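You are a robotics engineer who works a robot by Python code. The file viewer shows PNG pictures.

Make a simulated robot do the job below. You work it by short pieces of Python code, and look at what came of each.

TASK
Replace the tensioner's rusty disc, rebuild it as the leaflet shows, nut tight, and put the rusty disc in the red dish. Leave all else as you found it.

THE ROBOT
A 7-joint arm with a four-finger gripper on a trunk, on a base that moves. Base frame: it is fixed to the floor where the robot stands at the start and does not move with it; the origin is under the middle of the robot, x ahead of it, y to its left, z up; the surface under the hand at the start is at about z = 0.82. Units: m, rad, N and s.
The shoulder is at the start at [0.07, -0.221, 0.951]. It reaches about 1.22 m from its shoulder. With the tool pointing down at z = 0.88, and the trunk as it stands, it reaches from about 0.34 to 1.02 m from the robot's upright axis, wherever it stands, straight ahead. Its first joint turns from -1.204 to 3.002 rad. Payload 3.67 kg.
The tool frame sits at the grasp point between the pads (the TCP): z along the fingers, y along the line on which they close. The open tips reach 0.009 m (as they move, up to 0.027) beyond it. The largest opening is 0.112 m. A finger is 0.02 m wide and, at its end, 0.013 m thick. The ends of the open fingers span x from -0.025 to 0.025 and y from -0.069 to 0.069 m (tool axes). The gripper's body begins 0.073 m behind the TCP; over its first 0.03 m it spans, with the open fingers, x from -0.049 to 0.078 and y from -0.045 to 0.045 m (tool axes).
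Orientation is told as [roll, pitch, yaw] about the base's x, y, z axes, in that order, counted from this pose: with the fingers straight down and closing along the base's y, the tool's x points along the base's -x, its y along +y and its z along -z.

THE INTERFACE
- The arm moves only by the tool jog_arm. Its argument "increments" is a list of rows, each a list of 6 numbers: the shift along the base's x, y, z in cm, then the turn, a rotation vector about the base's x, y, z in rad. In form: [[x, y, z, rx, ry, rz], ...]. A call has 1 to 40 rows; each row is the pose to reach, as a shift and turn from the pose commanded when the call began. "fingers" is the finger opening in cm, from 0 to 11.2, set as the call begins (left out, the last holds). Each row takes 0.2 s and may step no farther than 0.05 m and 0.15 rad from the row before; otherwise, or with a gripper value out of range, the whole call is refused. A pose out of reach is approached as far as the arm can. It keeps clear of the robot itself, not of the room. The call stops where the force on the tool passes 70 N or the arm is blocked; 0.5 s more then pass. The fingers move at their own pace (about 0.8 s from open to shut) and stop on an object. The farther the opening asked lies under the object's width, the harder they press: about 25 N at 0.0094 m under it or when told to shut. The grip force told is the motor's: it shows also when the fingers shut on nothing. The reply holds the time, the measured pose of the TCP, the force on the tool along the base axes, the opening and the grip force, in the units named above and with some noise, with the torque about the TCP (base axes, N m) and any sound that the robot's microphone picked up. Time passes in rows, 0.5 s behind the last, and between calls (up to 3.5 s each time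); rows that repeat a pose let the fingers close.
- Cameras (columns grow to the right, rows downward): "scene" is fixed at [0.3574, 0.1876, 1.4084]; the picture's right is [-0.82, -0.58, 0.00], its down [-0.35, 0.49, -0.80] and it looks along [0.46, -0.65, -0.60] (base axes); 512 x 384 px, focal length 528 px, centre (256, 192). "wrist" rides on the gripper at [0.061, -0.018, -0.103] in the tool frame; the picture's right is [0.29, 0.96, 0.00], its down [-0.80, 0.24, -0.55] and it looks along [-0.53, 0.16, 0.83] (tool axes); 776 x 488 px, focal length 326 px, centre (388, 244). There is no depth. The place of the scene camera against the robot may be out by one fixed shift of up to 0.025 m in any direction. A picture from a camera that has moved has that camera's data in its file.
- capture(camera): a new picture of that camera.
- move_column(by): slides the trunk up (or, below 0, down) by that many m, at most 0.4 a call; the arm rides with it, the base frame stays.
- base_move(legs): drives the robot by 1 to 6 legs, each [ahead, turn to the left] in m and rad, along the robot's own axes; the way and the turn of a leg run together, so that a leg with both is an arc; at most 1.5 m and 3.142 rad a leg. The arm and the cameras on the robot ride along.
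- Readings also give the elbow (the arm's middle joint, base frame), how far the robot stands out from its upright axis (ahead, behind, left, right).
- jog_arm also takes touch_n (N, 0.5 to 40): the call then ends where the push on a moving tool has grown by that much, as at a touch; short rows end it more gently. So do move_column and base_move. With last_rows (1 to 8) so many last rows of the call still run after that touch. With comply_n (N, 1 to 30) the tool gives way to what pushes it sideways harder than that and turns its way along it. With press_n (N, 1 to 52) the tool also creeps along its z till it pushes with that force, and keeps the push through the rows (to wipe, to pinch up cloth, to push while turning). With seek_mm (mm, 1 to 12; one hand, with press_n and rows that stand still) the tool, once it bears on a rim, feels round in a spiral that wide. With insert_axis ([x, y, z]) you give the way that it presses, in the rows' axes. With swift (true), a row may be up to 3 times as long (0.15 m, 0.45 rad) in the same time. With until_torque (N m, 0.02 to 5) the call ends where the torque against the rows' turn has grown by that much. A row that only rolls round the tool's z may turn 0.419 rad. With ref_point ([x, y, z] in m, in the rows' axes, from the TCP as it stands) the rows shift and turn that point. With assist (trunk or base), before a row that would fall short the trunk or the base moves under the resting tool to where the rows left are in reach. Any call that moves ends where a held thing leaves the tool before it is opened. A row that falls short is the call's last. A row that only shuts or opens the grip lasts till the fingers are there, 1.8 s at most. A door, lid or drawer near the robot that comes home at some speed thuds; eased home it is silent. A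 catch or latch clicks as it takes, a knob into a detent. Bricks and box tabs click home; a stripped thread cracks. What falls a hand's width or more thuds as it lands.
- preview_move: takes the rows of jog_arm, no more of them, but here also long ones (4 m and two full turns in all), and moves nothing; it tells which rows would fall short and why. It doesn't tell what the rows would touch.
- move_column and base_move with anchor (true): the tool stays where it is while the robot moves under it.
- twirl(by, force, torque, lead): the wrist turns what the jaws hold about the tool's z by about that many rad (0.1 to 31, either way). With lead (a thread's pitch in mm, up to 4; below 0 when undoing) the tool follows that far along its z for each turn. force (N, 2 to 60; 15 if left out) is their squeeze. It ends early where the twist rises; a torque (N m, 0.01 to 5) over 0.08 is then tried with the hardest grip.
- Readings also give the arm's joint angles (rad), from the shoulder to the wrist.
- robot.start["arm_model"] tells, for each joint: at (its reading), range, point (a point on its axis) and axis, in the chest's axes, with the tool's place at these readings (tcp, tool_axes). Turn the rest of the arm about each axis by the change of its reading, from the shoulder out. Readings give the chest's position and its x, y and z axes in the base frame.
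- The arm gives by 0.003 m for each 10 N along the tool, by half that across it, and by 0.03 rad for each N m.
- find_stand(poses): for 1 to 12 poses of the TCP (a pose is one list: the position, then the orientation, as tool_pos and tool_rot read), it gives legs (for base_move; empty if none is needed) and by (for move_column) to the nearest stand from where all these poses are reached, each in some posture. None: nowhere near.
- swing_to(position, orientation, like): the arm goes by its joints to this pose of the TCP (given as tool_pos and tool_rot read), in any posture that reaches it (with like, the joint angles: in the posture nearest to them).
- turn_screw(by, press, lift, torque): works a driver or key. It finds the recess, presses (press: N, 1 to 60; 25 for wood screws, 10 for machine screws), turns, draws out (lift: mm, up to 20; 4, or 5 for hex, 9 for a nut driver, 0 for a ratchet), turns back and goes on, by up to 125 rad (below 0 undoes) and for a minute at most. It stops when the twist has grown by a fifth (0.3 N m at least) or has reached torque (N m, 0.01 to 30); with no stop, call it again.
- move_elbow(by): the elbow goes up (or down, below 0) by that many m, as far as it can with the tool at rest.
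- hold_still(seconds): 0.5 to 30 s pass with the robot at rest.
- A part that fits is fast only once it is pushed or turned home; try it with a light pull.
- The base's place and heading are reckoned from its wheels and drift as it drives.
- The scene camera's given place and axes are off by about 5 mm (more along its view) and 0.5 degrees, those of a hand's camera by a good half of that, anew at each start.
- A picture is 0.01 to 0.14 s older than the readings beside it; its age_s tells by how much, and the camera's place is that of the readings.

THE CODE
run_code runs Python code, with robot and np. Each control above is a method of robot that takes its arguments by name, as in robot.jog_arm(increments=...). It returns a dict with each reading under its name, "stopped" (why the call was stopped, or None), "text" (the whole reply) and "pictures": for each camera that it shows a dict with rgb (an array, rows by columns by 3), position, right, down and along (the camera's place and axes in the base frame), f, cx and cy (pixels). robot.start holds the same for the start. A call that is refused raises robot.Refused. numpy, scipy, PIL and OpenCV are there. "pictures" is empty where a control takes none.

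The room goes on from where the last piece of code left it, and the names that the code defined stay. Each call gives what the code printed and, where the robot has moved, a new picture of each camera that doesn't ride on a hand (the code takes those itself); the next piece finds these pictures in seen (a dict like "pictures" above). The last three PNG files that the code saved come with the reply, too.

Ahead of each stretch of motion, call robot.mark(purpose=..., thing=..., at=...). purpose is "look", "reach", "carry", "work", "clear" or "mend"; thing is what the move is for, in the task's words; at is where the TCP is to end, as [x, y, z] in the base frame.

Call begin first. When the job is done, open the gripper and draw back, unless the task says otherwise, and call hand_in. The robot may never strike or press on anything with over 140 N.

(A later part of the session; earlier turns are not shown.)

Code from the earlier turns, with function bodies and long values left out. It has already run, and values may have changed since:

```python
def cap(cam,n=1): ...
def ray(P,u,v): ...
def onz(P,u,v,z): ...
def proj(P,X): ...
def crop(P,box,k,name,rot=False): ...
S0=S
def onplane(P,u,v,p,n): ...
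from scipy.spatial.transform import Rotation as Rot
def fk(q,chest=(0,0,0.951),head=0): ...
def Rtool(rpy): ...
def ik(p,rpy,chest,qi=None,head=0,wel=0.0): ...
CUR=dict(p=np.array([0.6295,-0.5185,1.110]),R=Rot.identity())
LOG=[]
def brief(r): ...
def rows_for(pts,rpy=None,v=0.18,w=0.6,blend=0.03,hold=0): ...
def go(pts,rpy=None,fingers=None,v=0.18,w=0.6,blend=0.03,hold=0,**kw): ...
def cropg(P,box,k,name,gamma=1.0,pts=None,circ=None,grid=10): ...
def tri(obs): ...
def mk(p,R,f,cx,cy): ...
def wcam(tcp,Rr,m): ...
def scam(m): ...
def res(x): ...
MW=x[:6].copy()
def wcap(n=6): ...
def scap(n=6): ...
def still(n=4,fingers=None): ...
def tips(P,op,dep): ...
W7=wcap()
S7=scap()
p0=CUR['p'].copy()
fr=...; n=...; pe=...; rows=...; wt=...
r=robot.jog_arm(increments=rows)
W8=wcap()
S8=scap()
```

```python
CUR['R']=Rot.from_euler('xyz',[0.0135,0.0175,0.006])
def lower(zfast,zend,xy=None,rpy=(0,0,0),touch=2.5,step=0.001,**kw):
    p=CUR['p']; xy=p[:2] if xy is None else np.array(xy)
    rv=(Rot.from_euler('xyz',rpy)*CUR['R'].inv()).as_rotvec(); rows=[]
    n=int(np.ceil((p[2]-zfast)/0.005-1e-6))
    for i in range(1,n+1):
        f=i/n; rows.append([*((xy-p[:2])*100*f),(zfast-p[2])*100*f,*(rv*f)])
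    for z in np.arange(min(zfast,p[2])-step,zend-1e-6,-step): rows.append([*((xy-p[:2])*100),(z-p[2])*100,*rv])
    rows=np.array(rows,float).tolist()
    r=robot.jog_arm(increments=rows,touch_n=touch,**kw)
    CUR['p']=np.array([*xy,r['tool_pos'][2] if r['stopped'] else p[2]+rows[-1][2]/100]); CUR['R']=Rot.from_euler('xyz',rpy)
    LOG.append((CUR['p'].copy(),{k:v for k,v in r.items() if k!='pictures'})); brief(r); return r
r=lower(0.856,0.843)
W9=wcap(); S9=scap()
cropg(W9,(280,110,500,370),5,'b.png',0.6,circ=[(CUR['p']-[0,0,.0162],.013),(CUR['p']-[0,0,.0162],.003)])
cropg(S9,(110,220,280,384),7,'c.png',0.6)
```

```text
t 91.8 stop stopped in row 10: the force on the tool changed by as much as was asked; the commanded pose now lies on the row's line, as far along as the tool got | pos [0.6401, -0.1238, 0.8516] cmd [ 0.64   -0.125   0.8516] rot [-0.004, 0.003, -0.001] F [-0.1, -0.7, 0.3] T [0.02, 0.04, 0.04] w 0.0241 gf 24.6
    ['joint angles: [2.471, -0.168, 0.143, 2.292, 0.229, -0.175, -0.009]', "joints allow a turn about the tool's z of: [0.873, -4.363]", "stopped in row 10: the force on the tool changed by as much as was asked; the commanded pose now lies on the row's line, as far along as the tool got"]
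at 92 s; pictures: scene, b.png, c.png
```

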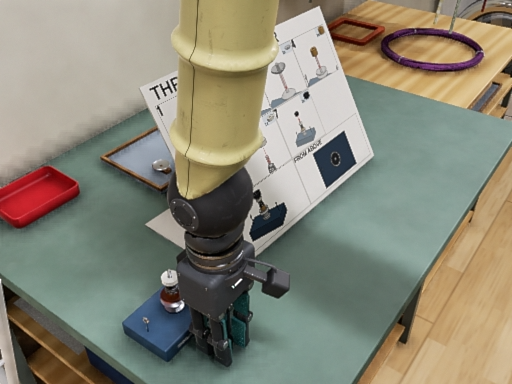

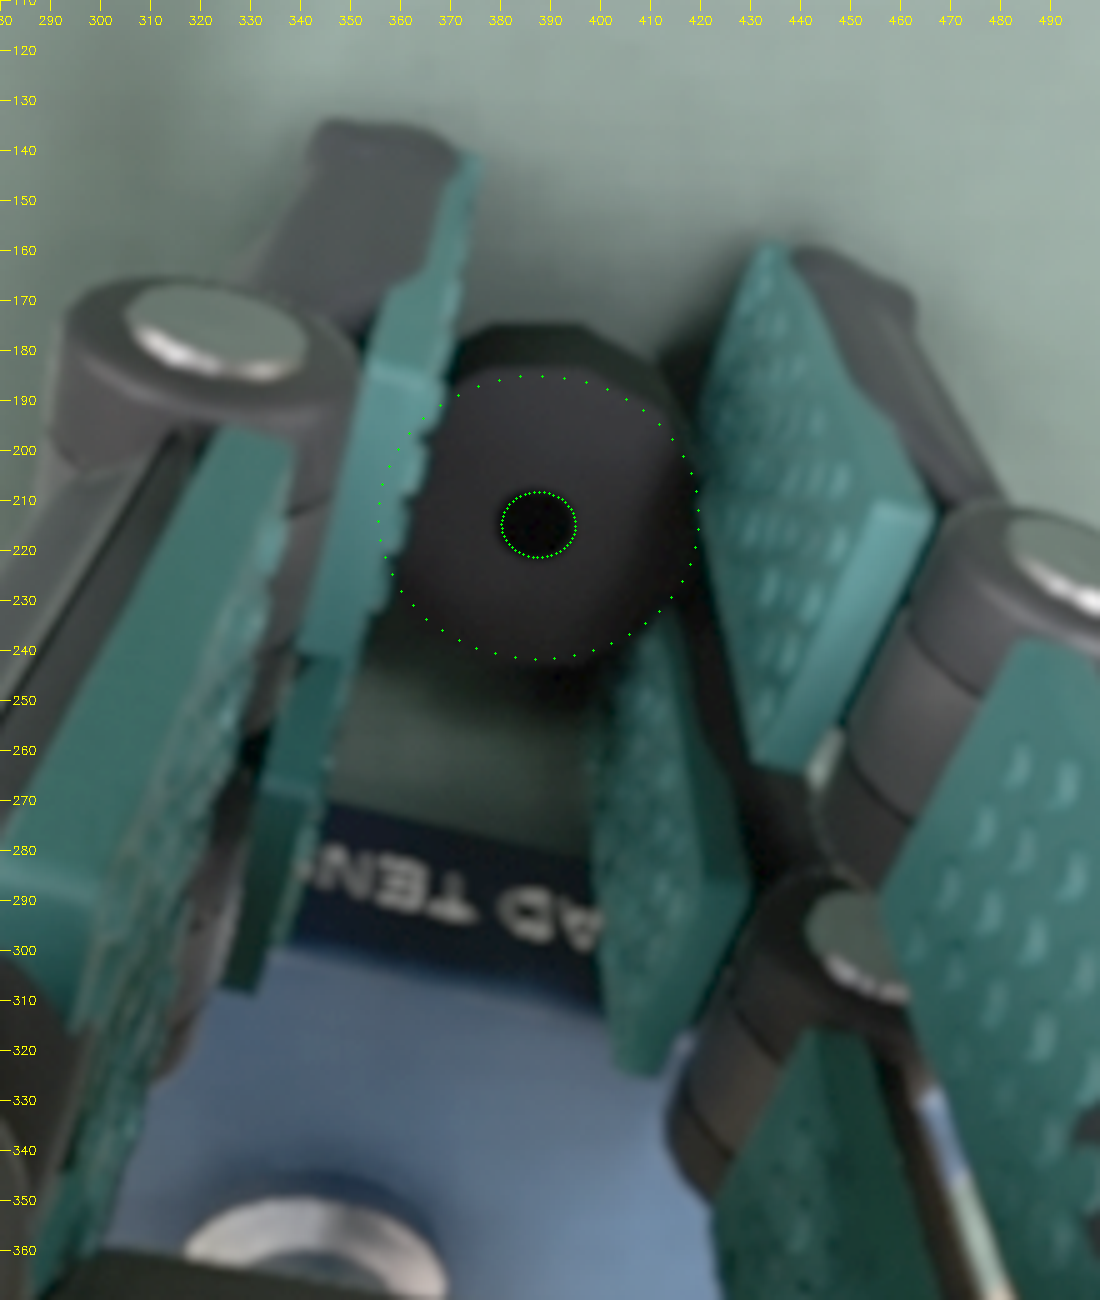

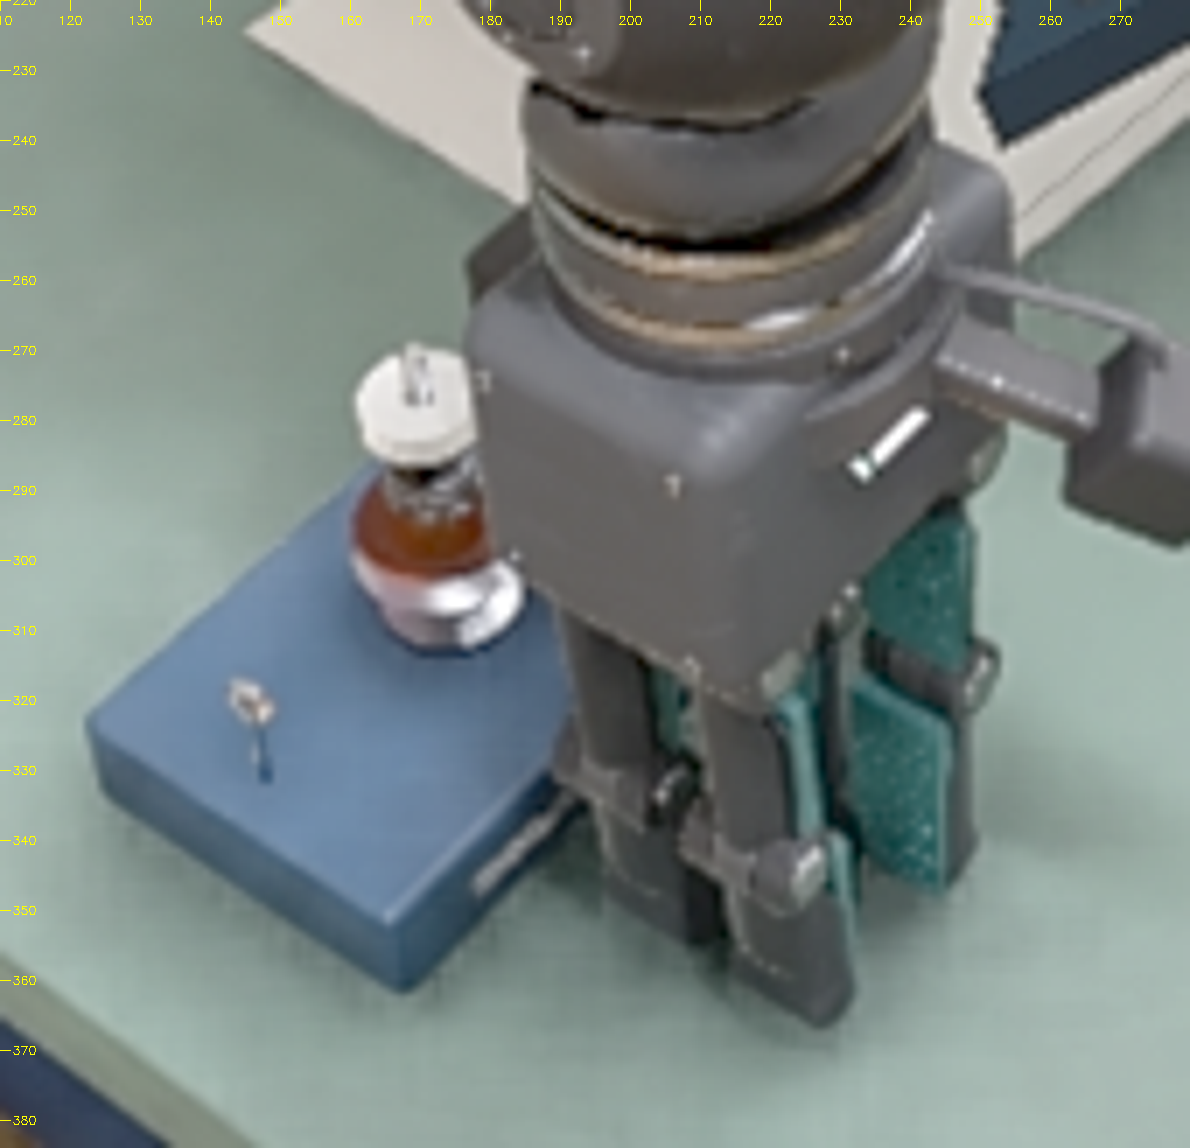

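```python
PARK={'nut':CUR['p'].copy()}
CUR['R']=Rot.from_euler('xyz',[-0.002,0.002,0])
robot.mark(purpose='clear',thing="tensioner's nut",at=[0.64,-0.125,0.9])
r=still(1,3.6)
robot.mark(purpose='reach',thing="white washer",at=[0.7215,-0.1245,0.927])
r=go([[0.64,-0.125,0.965],[0.7215,-0.1245,0.965],[0.7215,-0.1245,0.948]],v=0.14)
W10=wcap(); S10=scap()
AXY=np.array([0.7215,-0.1245])
circ=[([*AXY,.915],.0025),([*AXY,.905],.011),([*AXY,.899],.011)]
cropg(W10,(340,130,440,240),10,'b.png',0.9,circ=circ)
cropg(S8,(145,252,200,320),16,'a.png',1.5,circ=circ)
cropg(S10,(110,220,280,384),7,'c.png',0.8)
```

```text
t 92.4 stop None | pos [0.6398, -0.1235, 0.8508] cmd [ 0.64   -0.125   0.8516] rot [-0.004, 0.003, -0.001] F [0.0, 0.0, -0.1] T [0.03, 0.0, 0.01] w 0.036 gf 0.0
    ['mean force: [0.01, -0.07, 0.38]', 'joint angles: [2.471, -0.169, 0.143, 2.292, 0.229, -0.175, -0.007]', "joints allow a turn about the tool's z of: [0.873, -4.363]"]
t 94.6 stop None | pos [0.72, -0.1239, 0.947] cmd [ 0.7215 -0.1245  0.948 ] rot [-0.004, 0.007, 0.0] F [-0.4, 0.0, -0.3] T [-0.01, 0.0, -0.02] w 0.036 gf 0.1
    ['joint angles: [2.602, -0.169, 0.106, 2.126, 0.192, -0.475, 0.009]', "joints allow a turn about the tool's z of: [0.349, -4.189]"]
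at 95 s; pictures: scene, b.png, a.png, c.png
```

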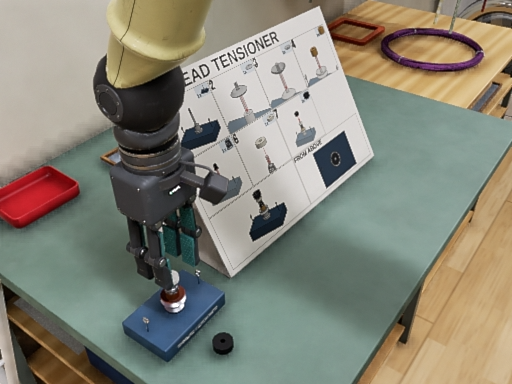

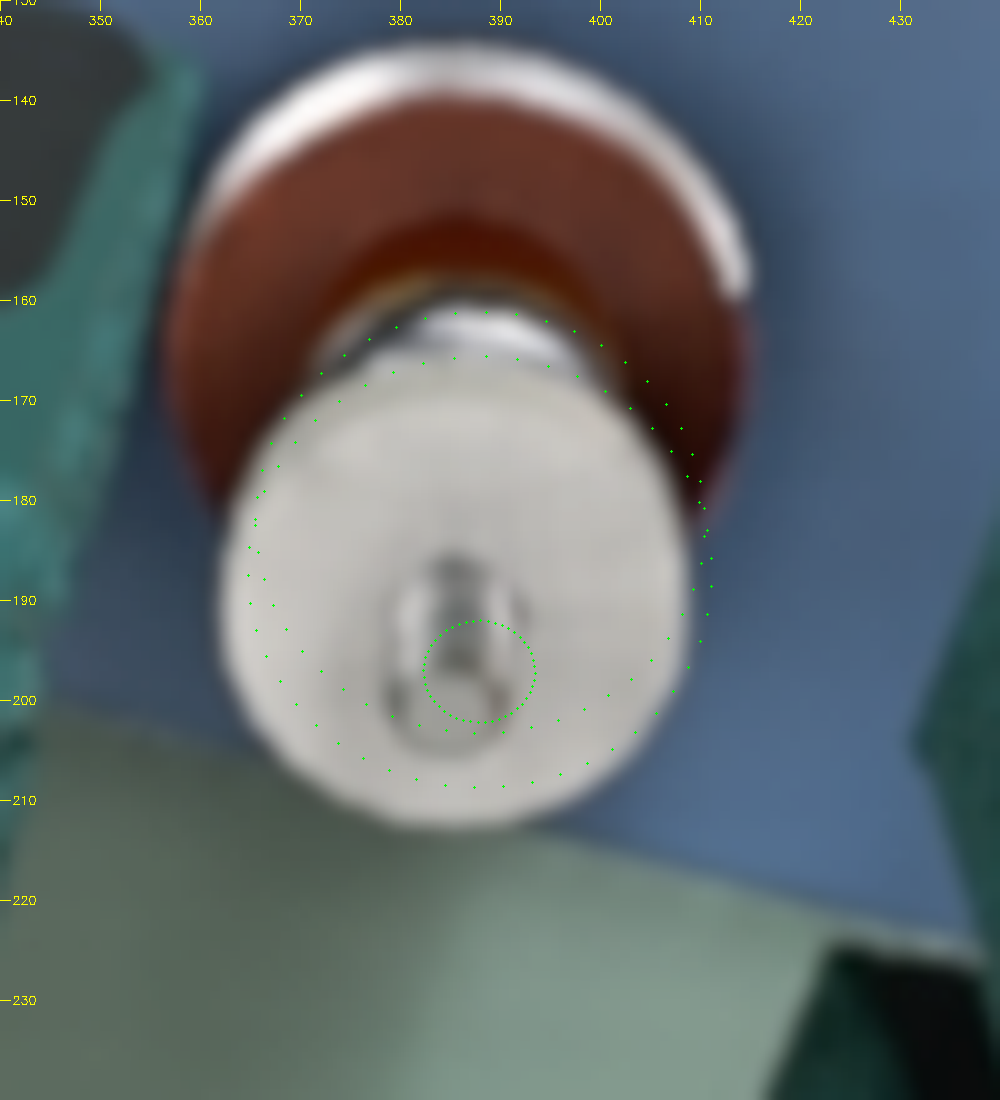

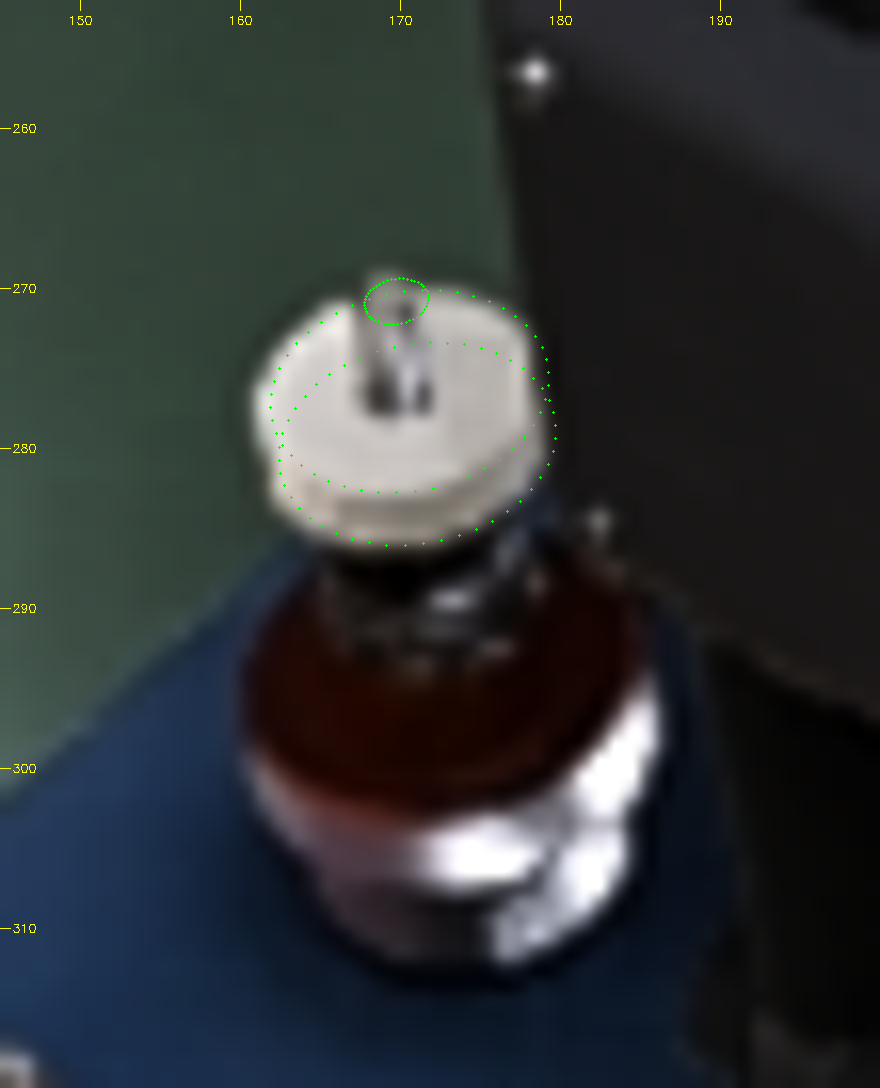

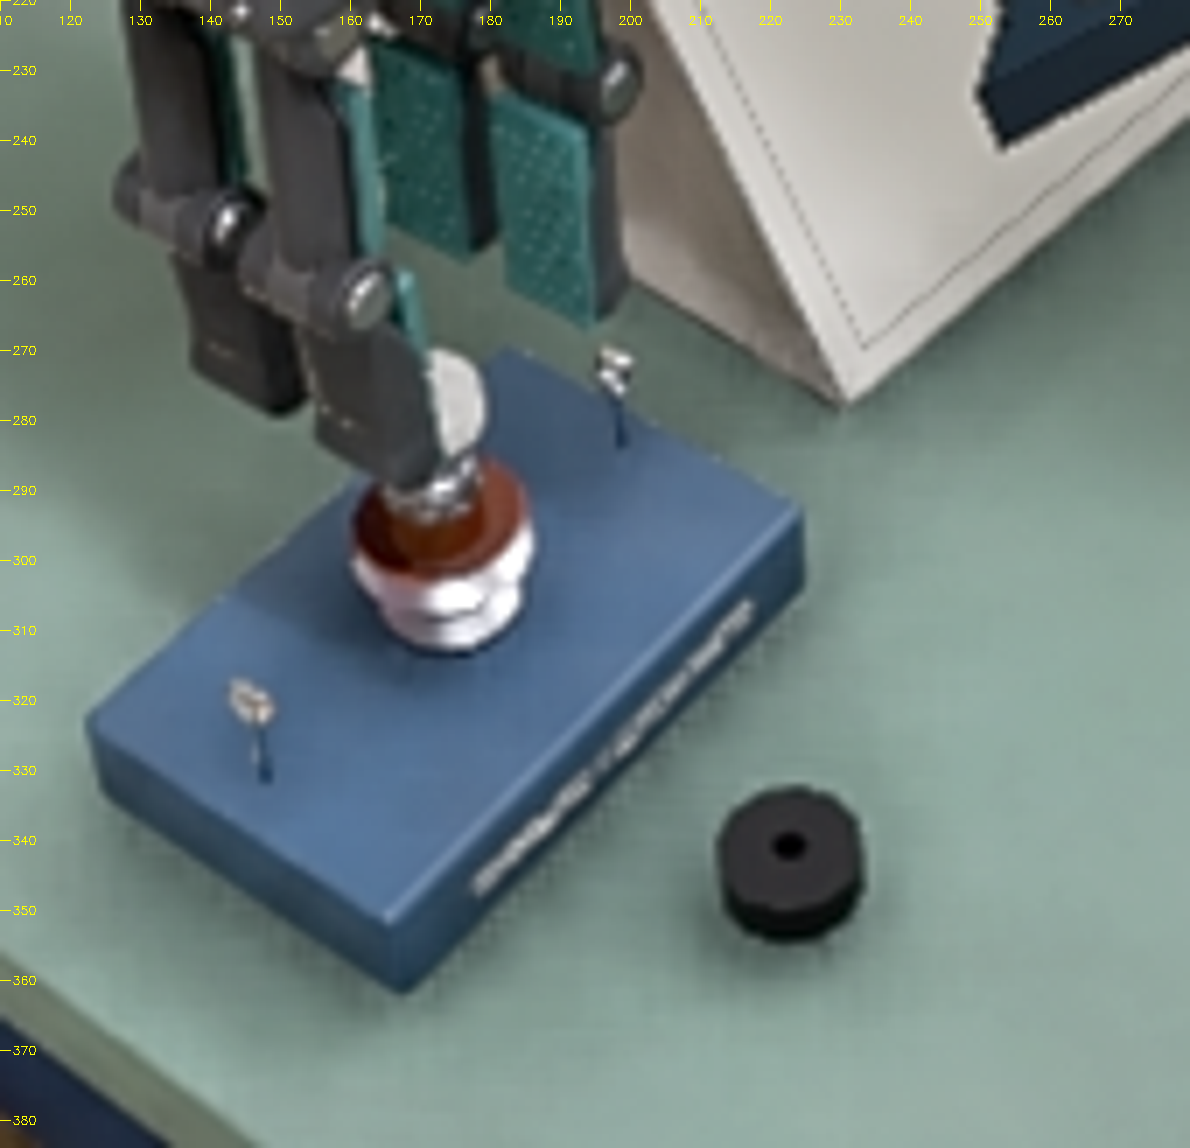

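```python
CUR['p'][2]-=0.0006; PARK['nut'][2]-=0.0006
W10.update(wcam(CUR['p'],Rot.from_euler('xyz',[-.004,.006,0]).as_matrix(),MW))
a=onz(W10,384.8,201.0,.9155); b=onz(W10,385.4,191.2,.905); print(a,b)
CUR['R']=Rot.from_euler('xyz',[-0.0035,0.004,0])
AXY=(a[:2]+b[:2])/2
r=go([*AXY,0.9262],rpy=[0,0,0],v=0.06)
W11=wcap()
r=still(2,1.55)
W12=wcap(); S12=scap()
circ=[([*AXY,.9155],.0025),([*AXY,.905],.011),([*AXY,.899],.011)]
cropg(W11,(340,135,440,245),10,'a.png',0.9,circ=circ)
cropg(W12,(340,135,440,245),10,'b.png',0.9,circ=circ,pts=tips(W12,r['grip_width'],.0262))
cropg(S12,(130,230,220,330),9,'c.png',0.8)
```

```text
[ 0.72304714 -0.12553289  0.9155    ] [ 0.72295207 -0.12539505  0.905     ]
t 95.4 stop None | pos [0.7222, -0.1247, 0.9252] cmd [ 0.723  -0.1255  0.9262] rot [0.002, 0.001, -0.002] F [0.6, -0.2, -0.5] T [-0.03, 0.01, 0.0] w 0.036 gf 0.2
    ['joint angles: [2.56, -0.162, 0.105, 2.128, 0.192, -0.424, 0.003]', "joints allow a turn about the tool's z of: [0.349, -4.189]"]
t 96.2 stop None | pos [0.722, -0.1247, 0.927] cmd [ 0.723  -0.1255  0.9262] rot [0.002, -0.001, -0.002] F [-0.2, -0.1, -0.1] T [0.03, 0.01, 0.01] w 0.0179 gf 7.1
    ['mean force: [-0.21, -0.07, 0.07]', 'joint angles: [2.562, -0.162, 0.105, 2.126, 0.192, -0.426, 0.003]', "joints allow a turn about the tool's z of: [0.349, -4.189]"]
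at 96 s; pictures: scene, a.png, b.png, c.png
```

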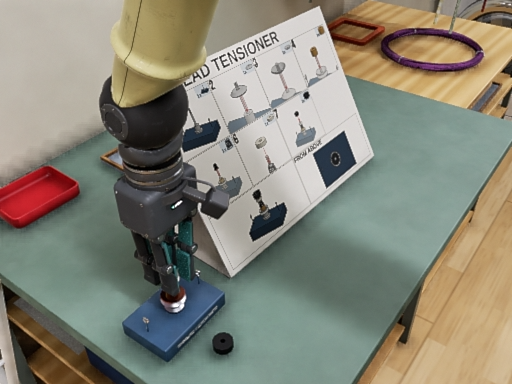

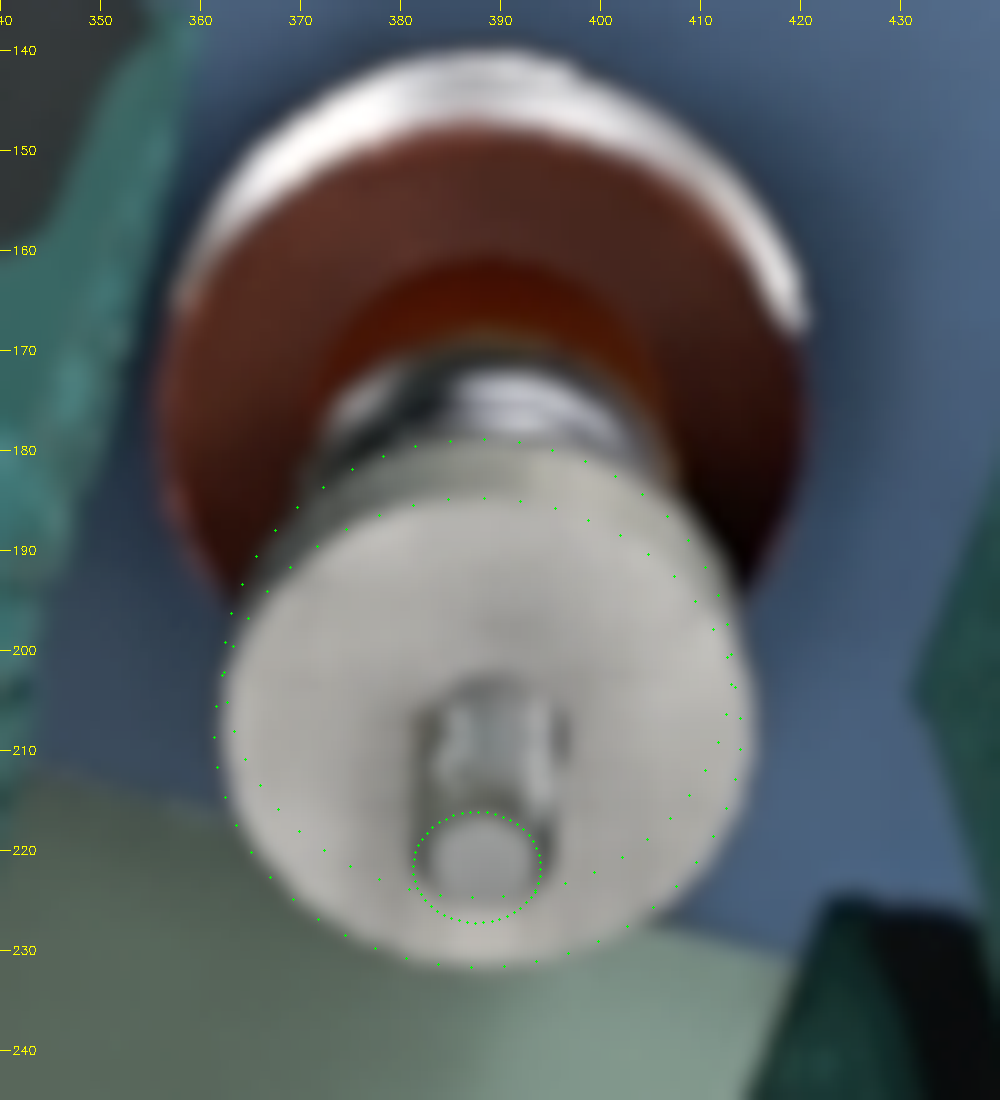

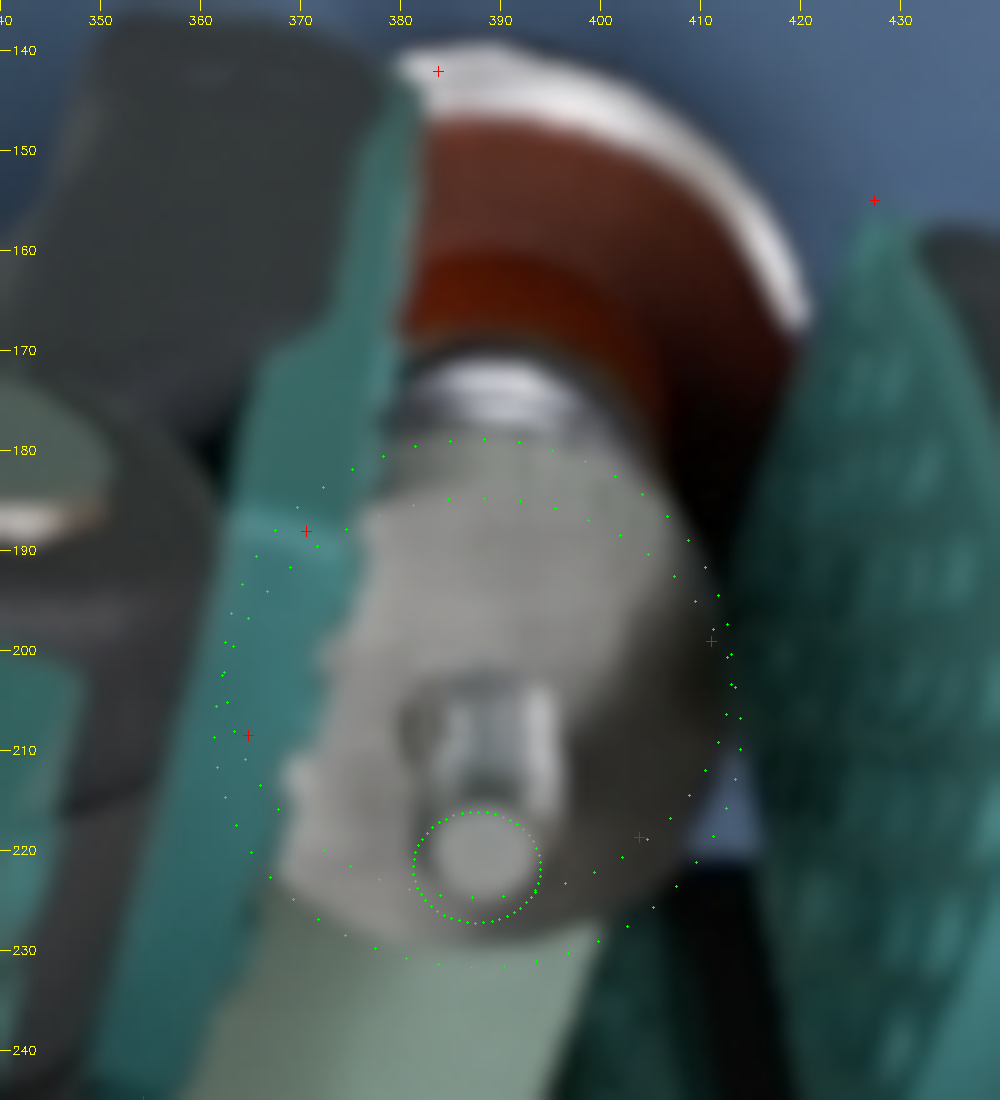

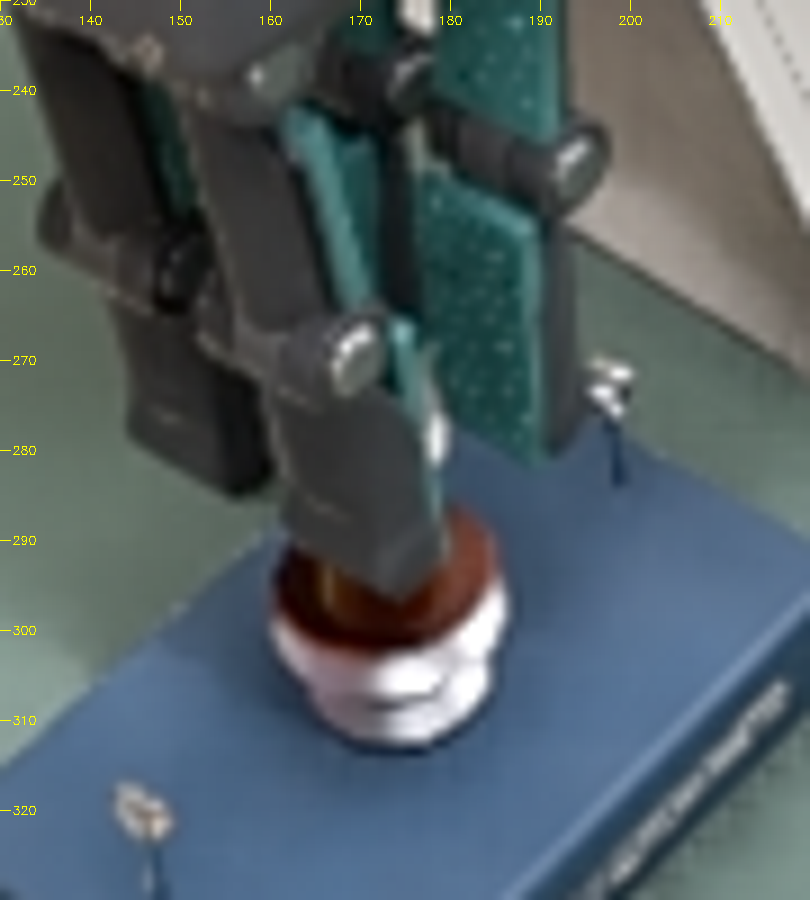

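```python
for uv in [(19,228),(79,193)]: print('dish foot',onz(S0,*uv,0.822).round(3))
GR={'washer':CUR['p'].copy()}
robot.mark(purpose='carry',thing="white washer",at=[0.94,-0.125,0.849])
r=go([[*AXY,0.975],[0.94,-0.125,0.96],[0.94,-0.125,0.87]],v=0.13,blend=0.025)
W13=wcap(); S13=scap()
def held(P,d0,d1,rad): return [(P['tcp']-[0,0,d0],rad),(P['tcp']-[0,0,d1],rad)]
cropg(W13,(340,135,440,245),10,'b.png',0.9,circ=held(W13,.0212,.0272,.011))
cropg(S13,(145,252,200,320),16,'a.png',0.8,circ=[([.7223,-.1245,.899],.006),([.7223,-.1245,.882],.008)])
```

```text
dish foot [ 1.064 -0.115  0.822]
dish foot [ 1.059 -0.235  0.822]
t 99.7 stop None | pos [0.9396, -0.1238, 0.8687] cmd [ 0.94  -0.125  0.87 ] rot [0.002, -0.001, -0.002] F [0.5, -1.2, -0.5] T [-0.01, 0.03, 0.02] w 0.0179 gf 6.7
    ['joint angles: [2.22, -0.171, 0.0, 1.539, 0.168, -0.679, 0.007]', "joints allow a turn about the tool's z of: [0.873, -3.84]"]
at 100 s; pictures: scene, b.png, a.png
```

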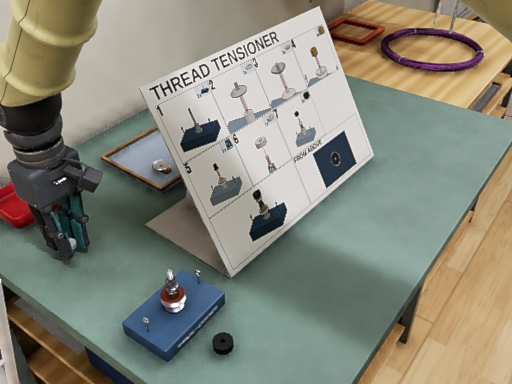

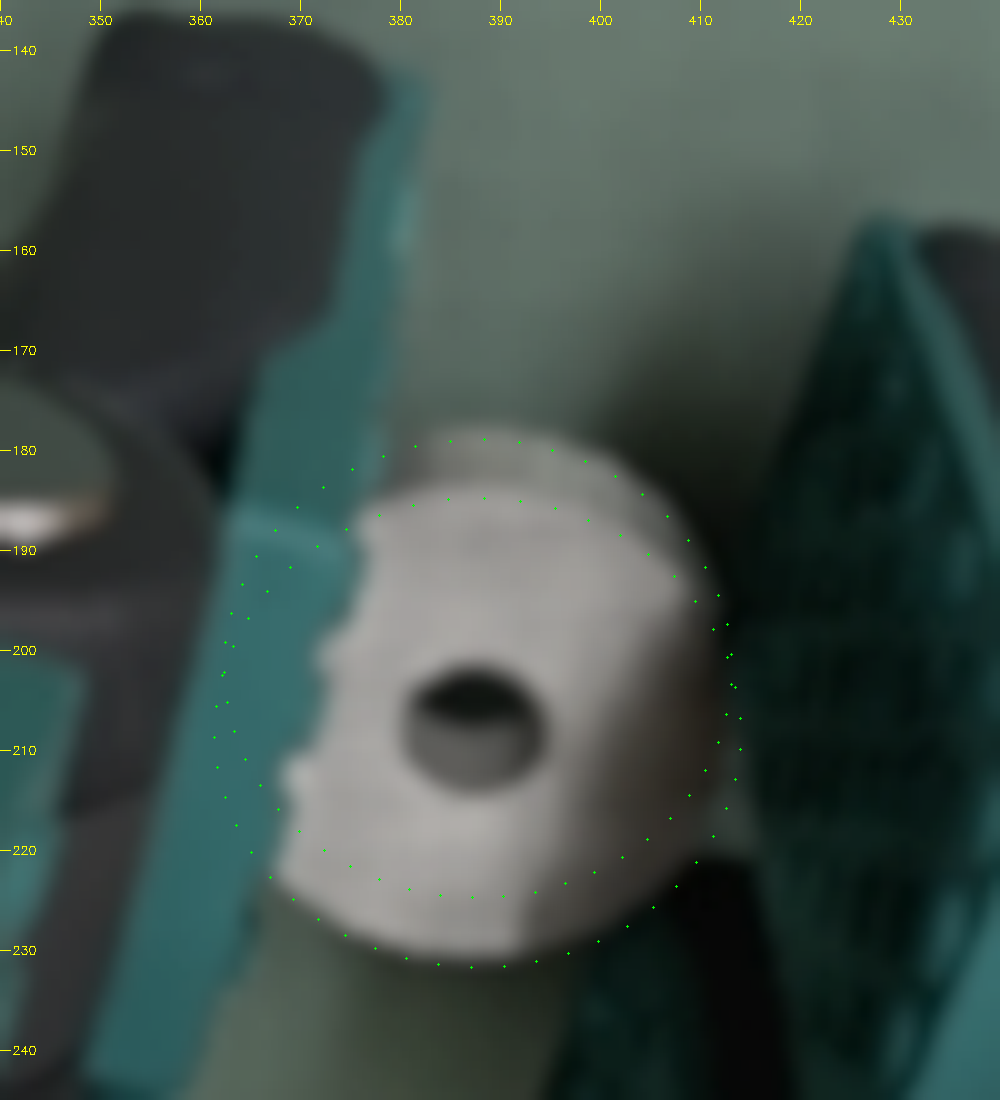

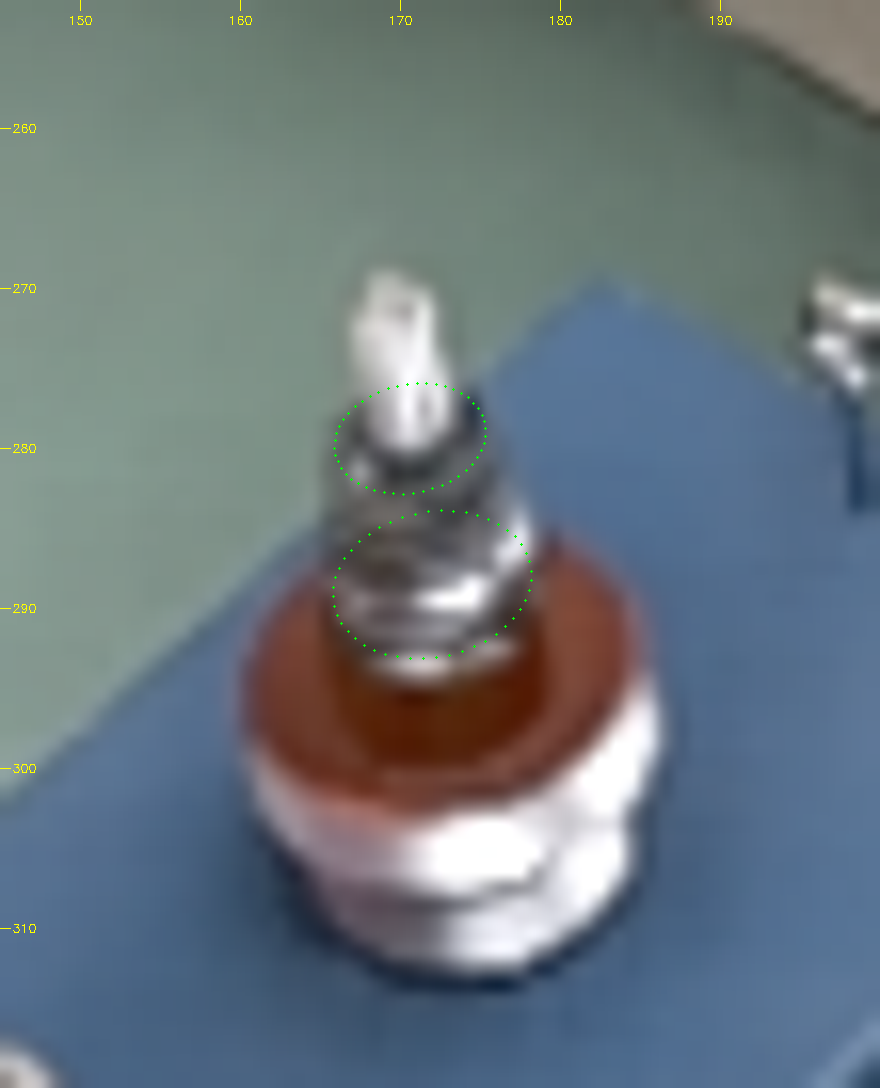

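```python
r=lower(0.853,0.843,touch=2)
PARK['washer']=CUR['p'].copy()
assert r['stopped']
robot.mark(purpose='clear',thing="white washer",at=[0.94,-0.125,0.9])
r=still(1,3.0)
W14=wcap()
robot.mark(purpose='reach',thing="spring",at=[*AXY.round(4).tolist(),0.907])
r=go([[0.94,-0.125,0.965],[*AXY,0.965],[*AXY,0.935]],v=0.16,blend=0.04)
W15=wcap(); S15=scap()
cropg(W14,(340,135,440,245),8,'a.png',0.9,circ=held(W14,.0212,.0272,.011))
cropg(W15,(340,130,440,240),10,'b.png',0.7,circ=[([*AXY,.9155],.0025),([*AXY,.899],.006),([*AXY,.880],.0085)])
```

```text
t 102.6 stop stopped in row 12: the force on the tool changed by as much as was asked; the commanded pose now lies on the row's line, as far along as the tool got | pos [0.9395, -0.1249, 0.8481] cmd [ 0.94   -0.125   0.8481] rot [0.002, -0.001, -0.002] F [0.2, -0.3, 0.7] T [-0.01, 0.0, 0.01] w 0.0179 gf 6.4
    ['joint angles: [2.189, -0.169, -0.002, 1.534, 0.166, -0.653, 0.007]', "joints allow a turn about the tool's z of: [1.047, -3.84]", "stopped in row 12: the force on the tool changed by as much as was asked; the commanded pose now lies on the row's line, as far along as the tool got"]
t 103.2 stop None | pos [0.9396, -0.125, 0.8481] cmd [ 0.94   -0.125   0.8481] rot [0.002, 0.001, -0.002] F [-0.8, -0.7, 0.4] T [0.0, 0.05, -0.04] w 0.0295 gf 0.1
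    ['mean force: [-0.22, 0.42, 1.28]', 'joint angles: [2.189, -0.169, -0.002, 1.534, 0.166, -0.654, 0.007]', "joints allow a turn about the tool's z of: [1.047, -3.84]"]
t 106.2 stop None | pos [0.7238, -0.1253, 0.9364] cmd [ 0.723  -0.1255  0.935 ] rot [0.002, -0.001, -0.002] F [0.5, 0.0, 0.5] T [-0.01, 0.0, -0.02] w 0.0295 gf 0.1
    ['joint angles: [2.58, -0.161, 0.105, 2.126, 0.187, -0.443, 0.005]', "joints allow a turn about the tool's z of: [0.349, -4.189]"]
at 106 s; pictures: scene, a.png, b.png
```

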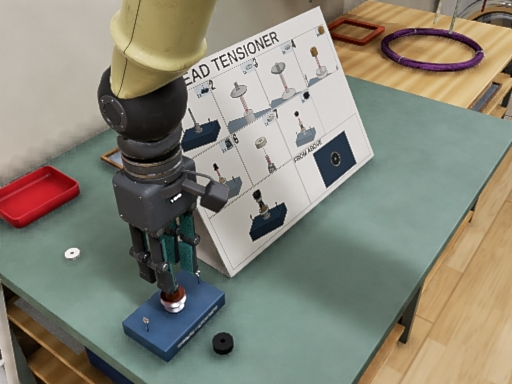

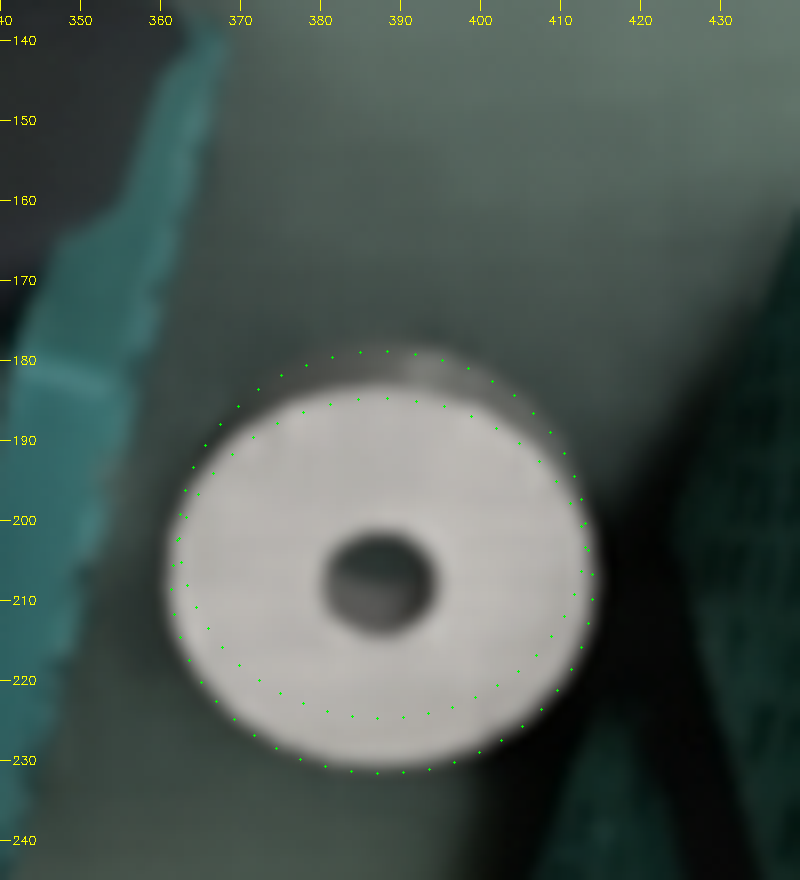

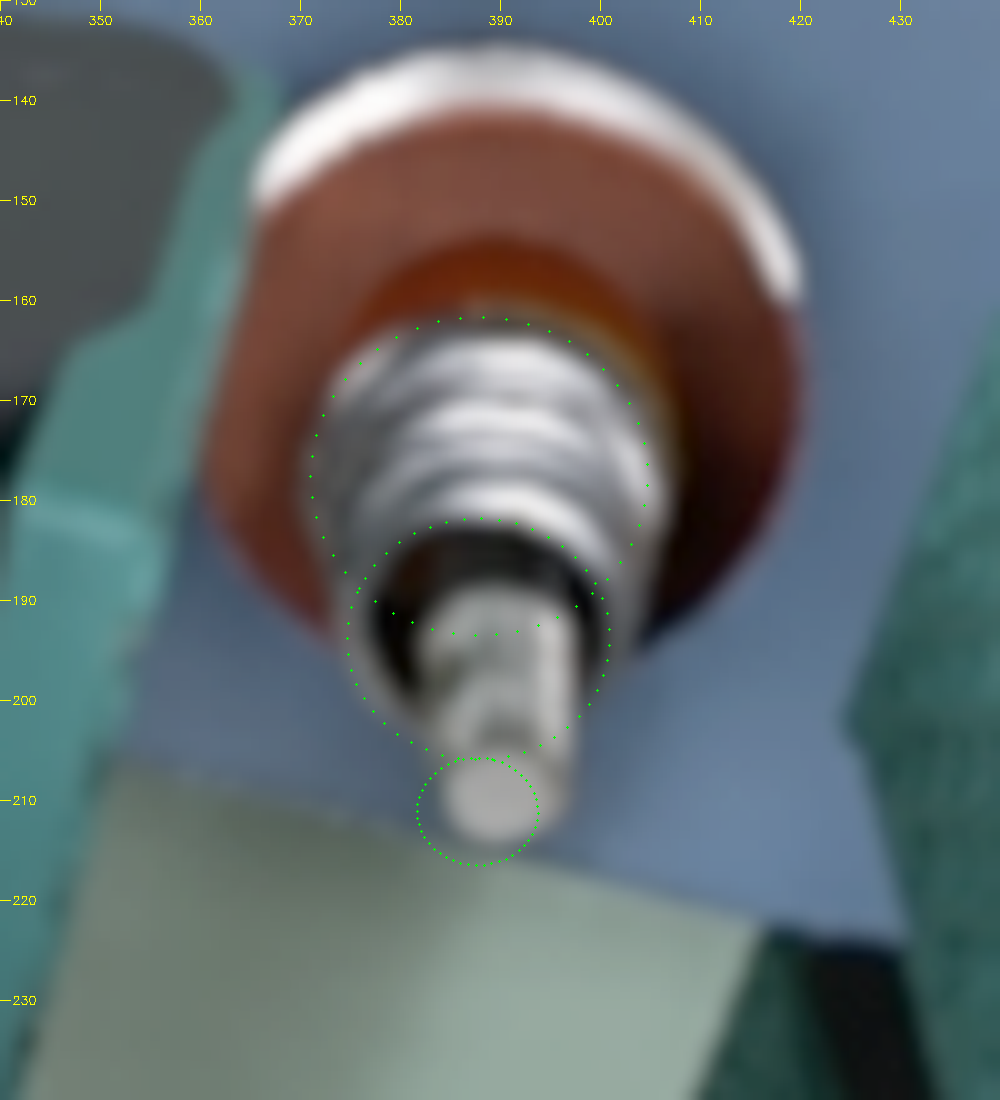

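```python
AXY=np.array([0.7225,-0.1250])
r=go([*AXY,0.9075],rpy=[0,0,0],v=0.06)
W16=wcap()
r=still(2,1.0)
W17=wcap(); S17=scap()
circ=[([*AXY,.9155],.0022),([*AXY,.899],.007),([*AXY,.880],.0085)]
cropg(W16,(340,145,440,255),10,'a.png',0.7,circ=circ)
cropg(W17,(340,145,440,255),10,'b.png',0.7,circ=circ,pts=tips(W17,r['grip_width'],.0258))
cropg(S17,(130,230,220,330),9,'c.png',0.8)
```

```text
t 107.7 stop None | pos [0.7235, -0.1243, 0.9081] cmd [ 0.7225 -0.125   0.9075] rot [0.002, -0.001, -0.002] F [-0.7, -0.1, -0.4] T [-0.02, 0.0, 0.0] w 0.0295 gf 0.1
    ['joint angles: [2.527, -0.162, 0.106, 2.124, 0.19, -0.393, 0.005]', "joints allow a turn about the tool's z of: [0.349, -4.189]"]
t 108.4 stop None | pos [0.7236, -0.1246, 0.9078] cmd [ 0.7225 -0.125   0.9075] rot [0.004, 0.001, -0.002] F [-0.3, 0.5, -0.5] T [0.0, 0.02, 0.0] w 0.0141 gf 9.9
    ['mean force: [0.05, 0.32, 0.55]', 'joint angles: [2.527, -0.161, 0.106, 2.124, 0.188, -0.393, 0.005]', "joints allow a turn about the tool's z of: [0.349, -4.189]"]
at 108 s; pictures: scene, a.png, b.png, c.png
```

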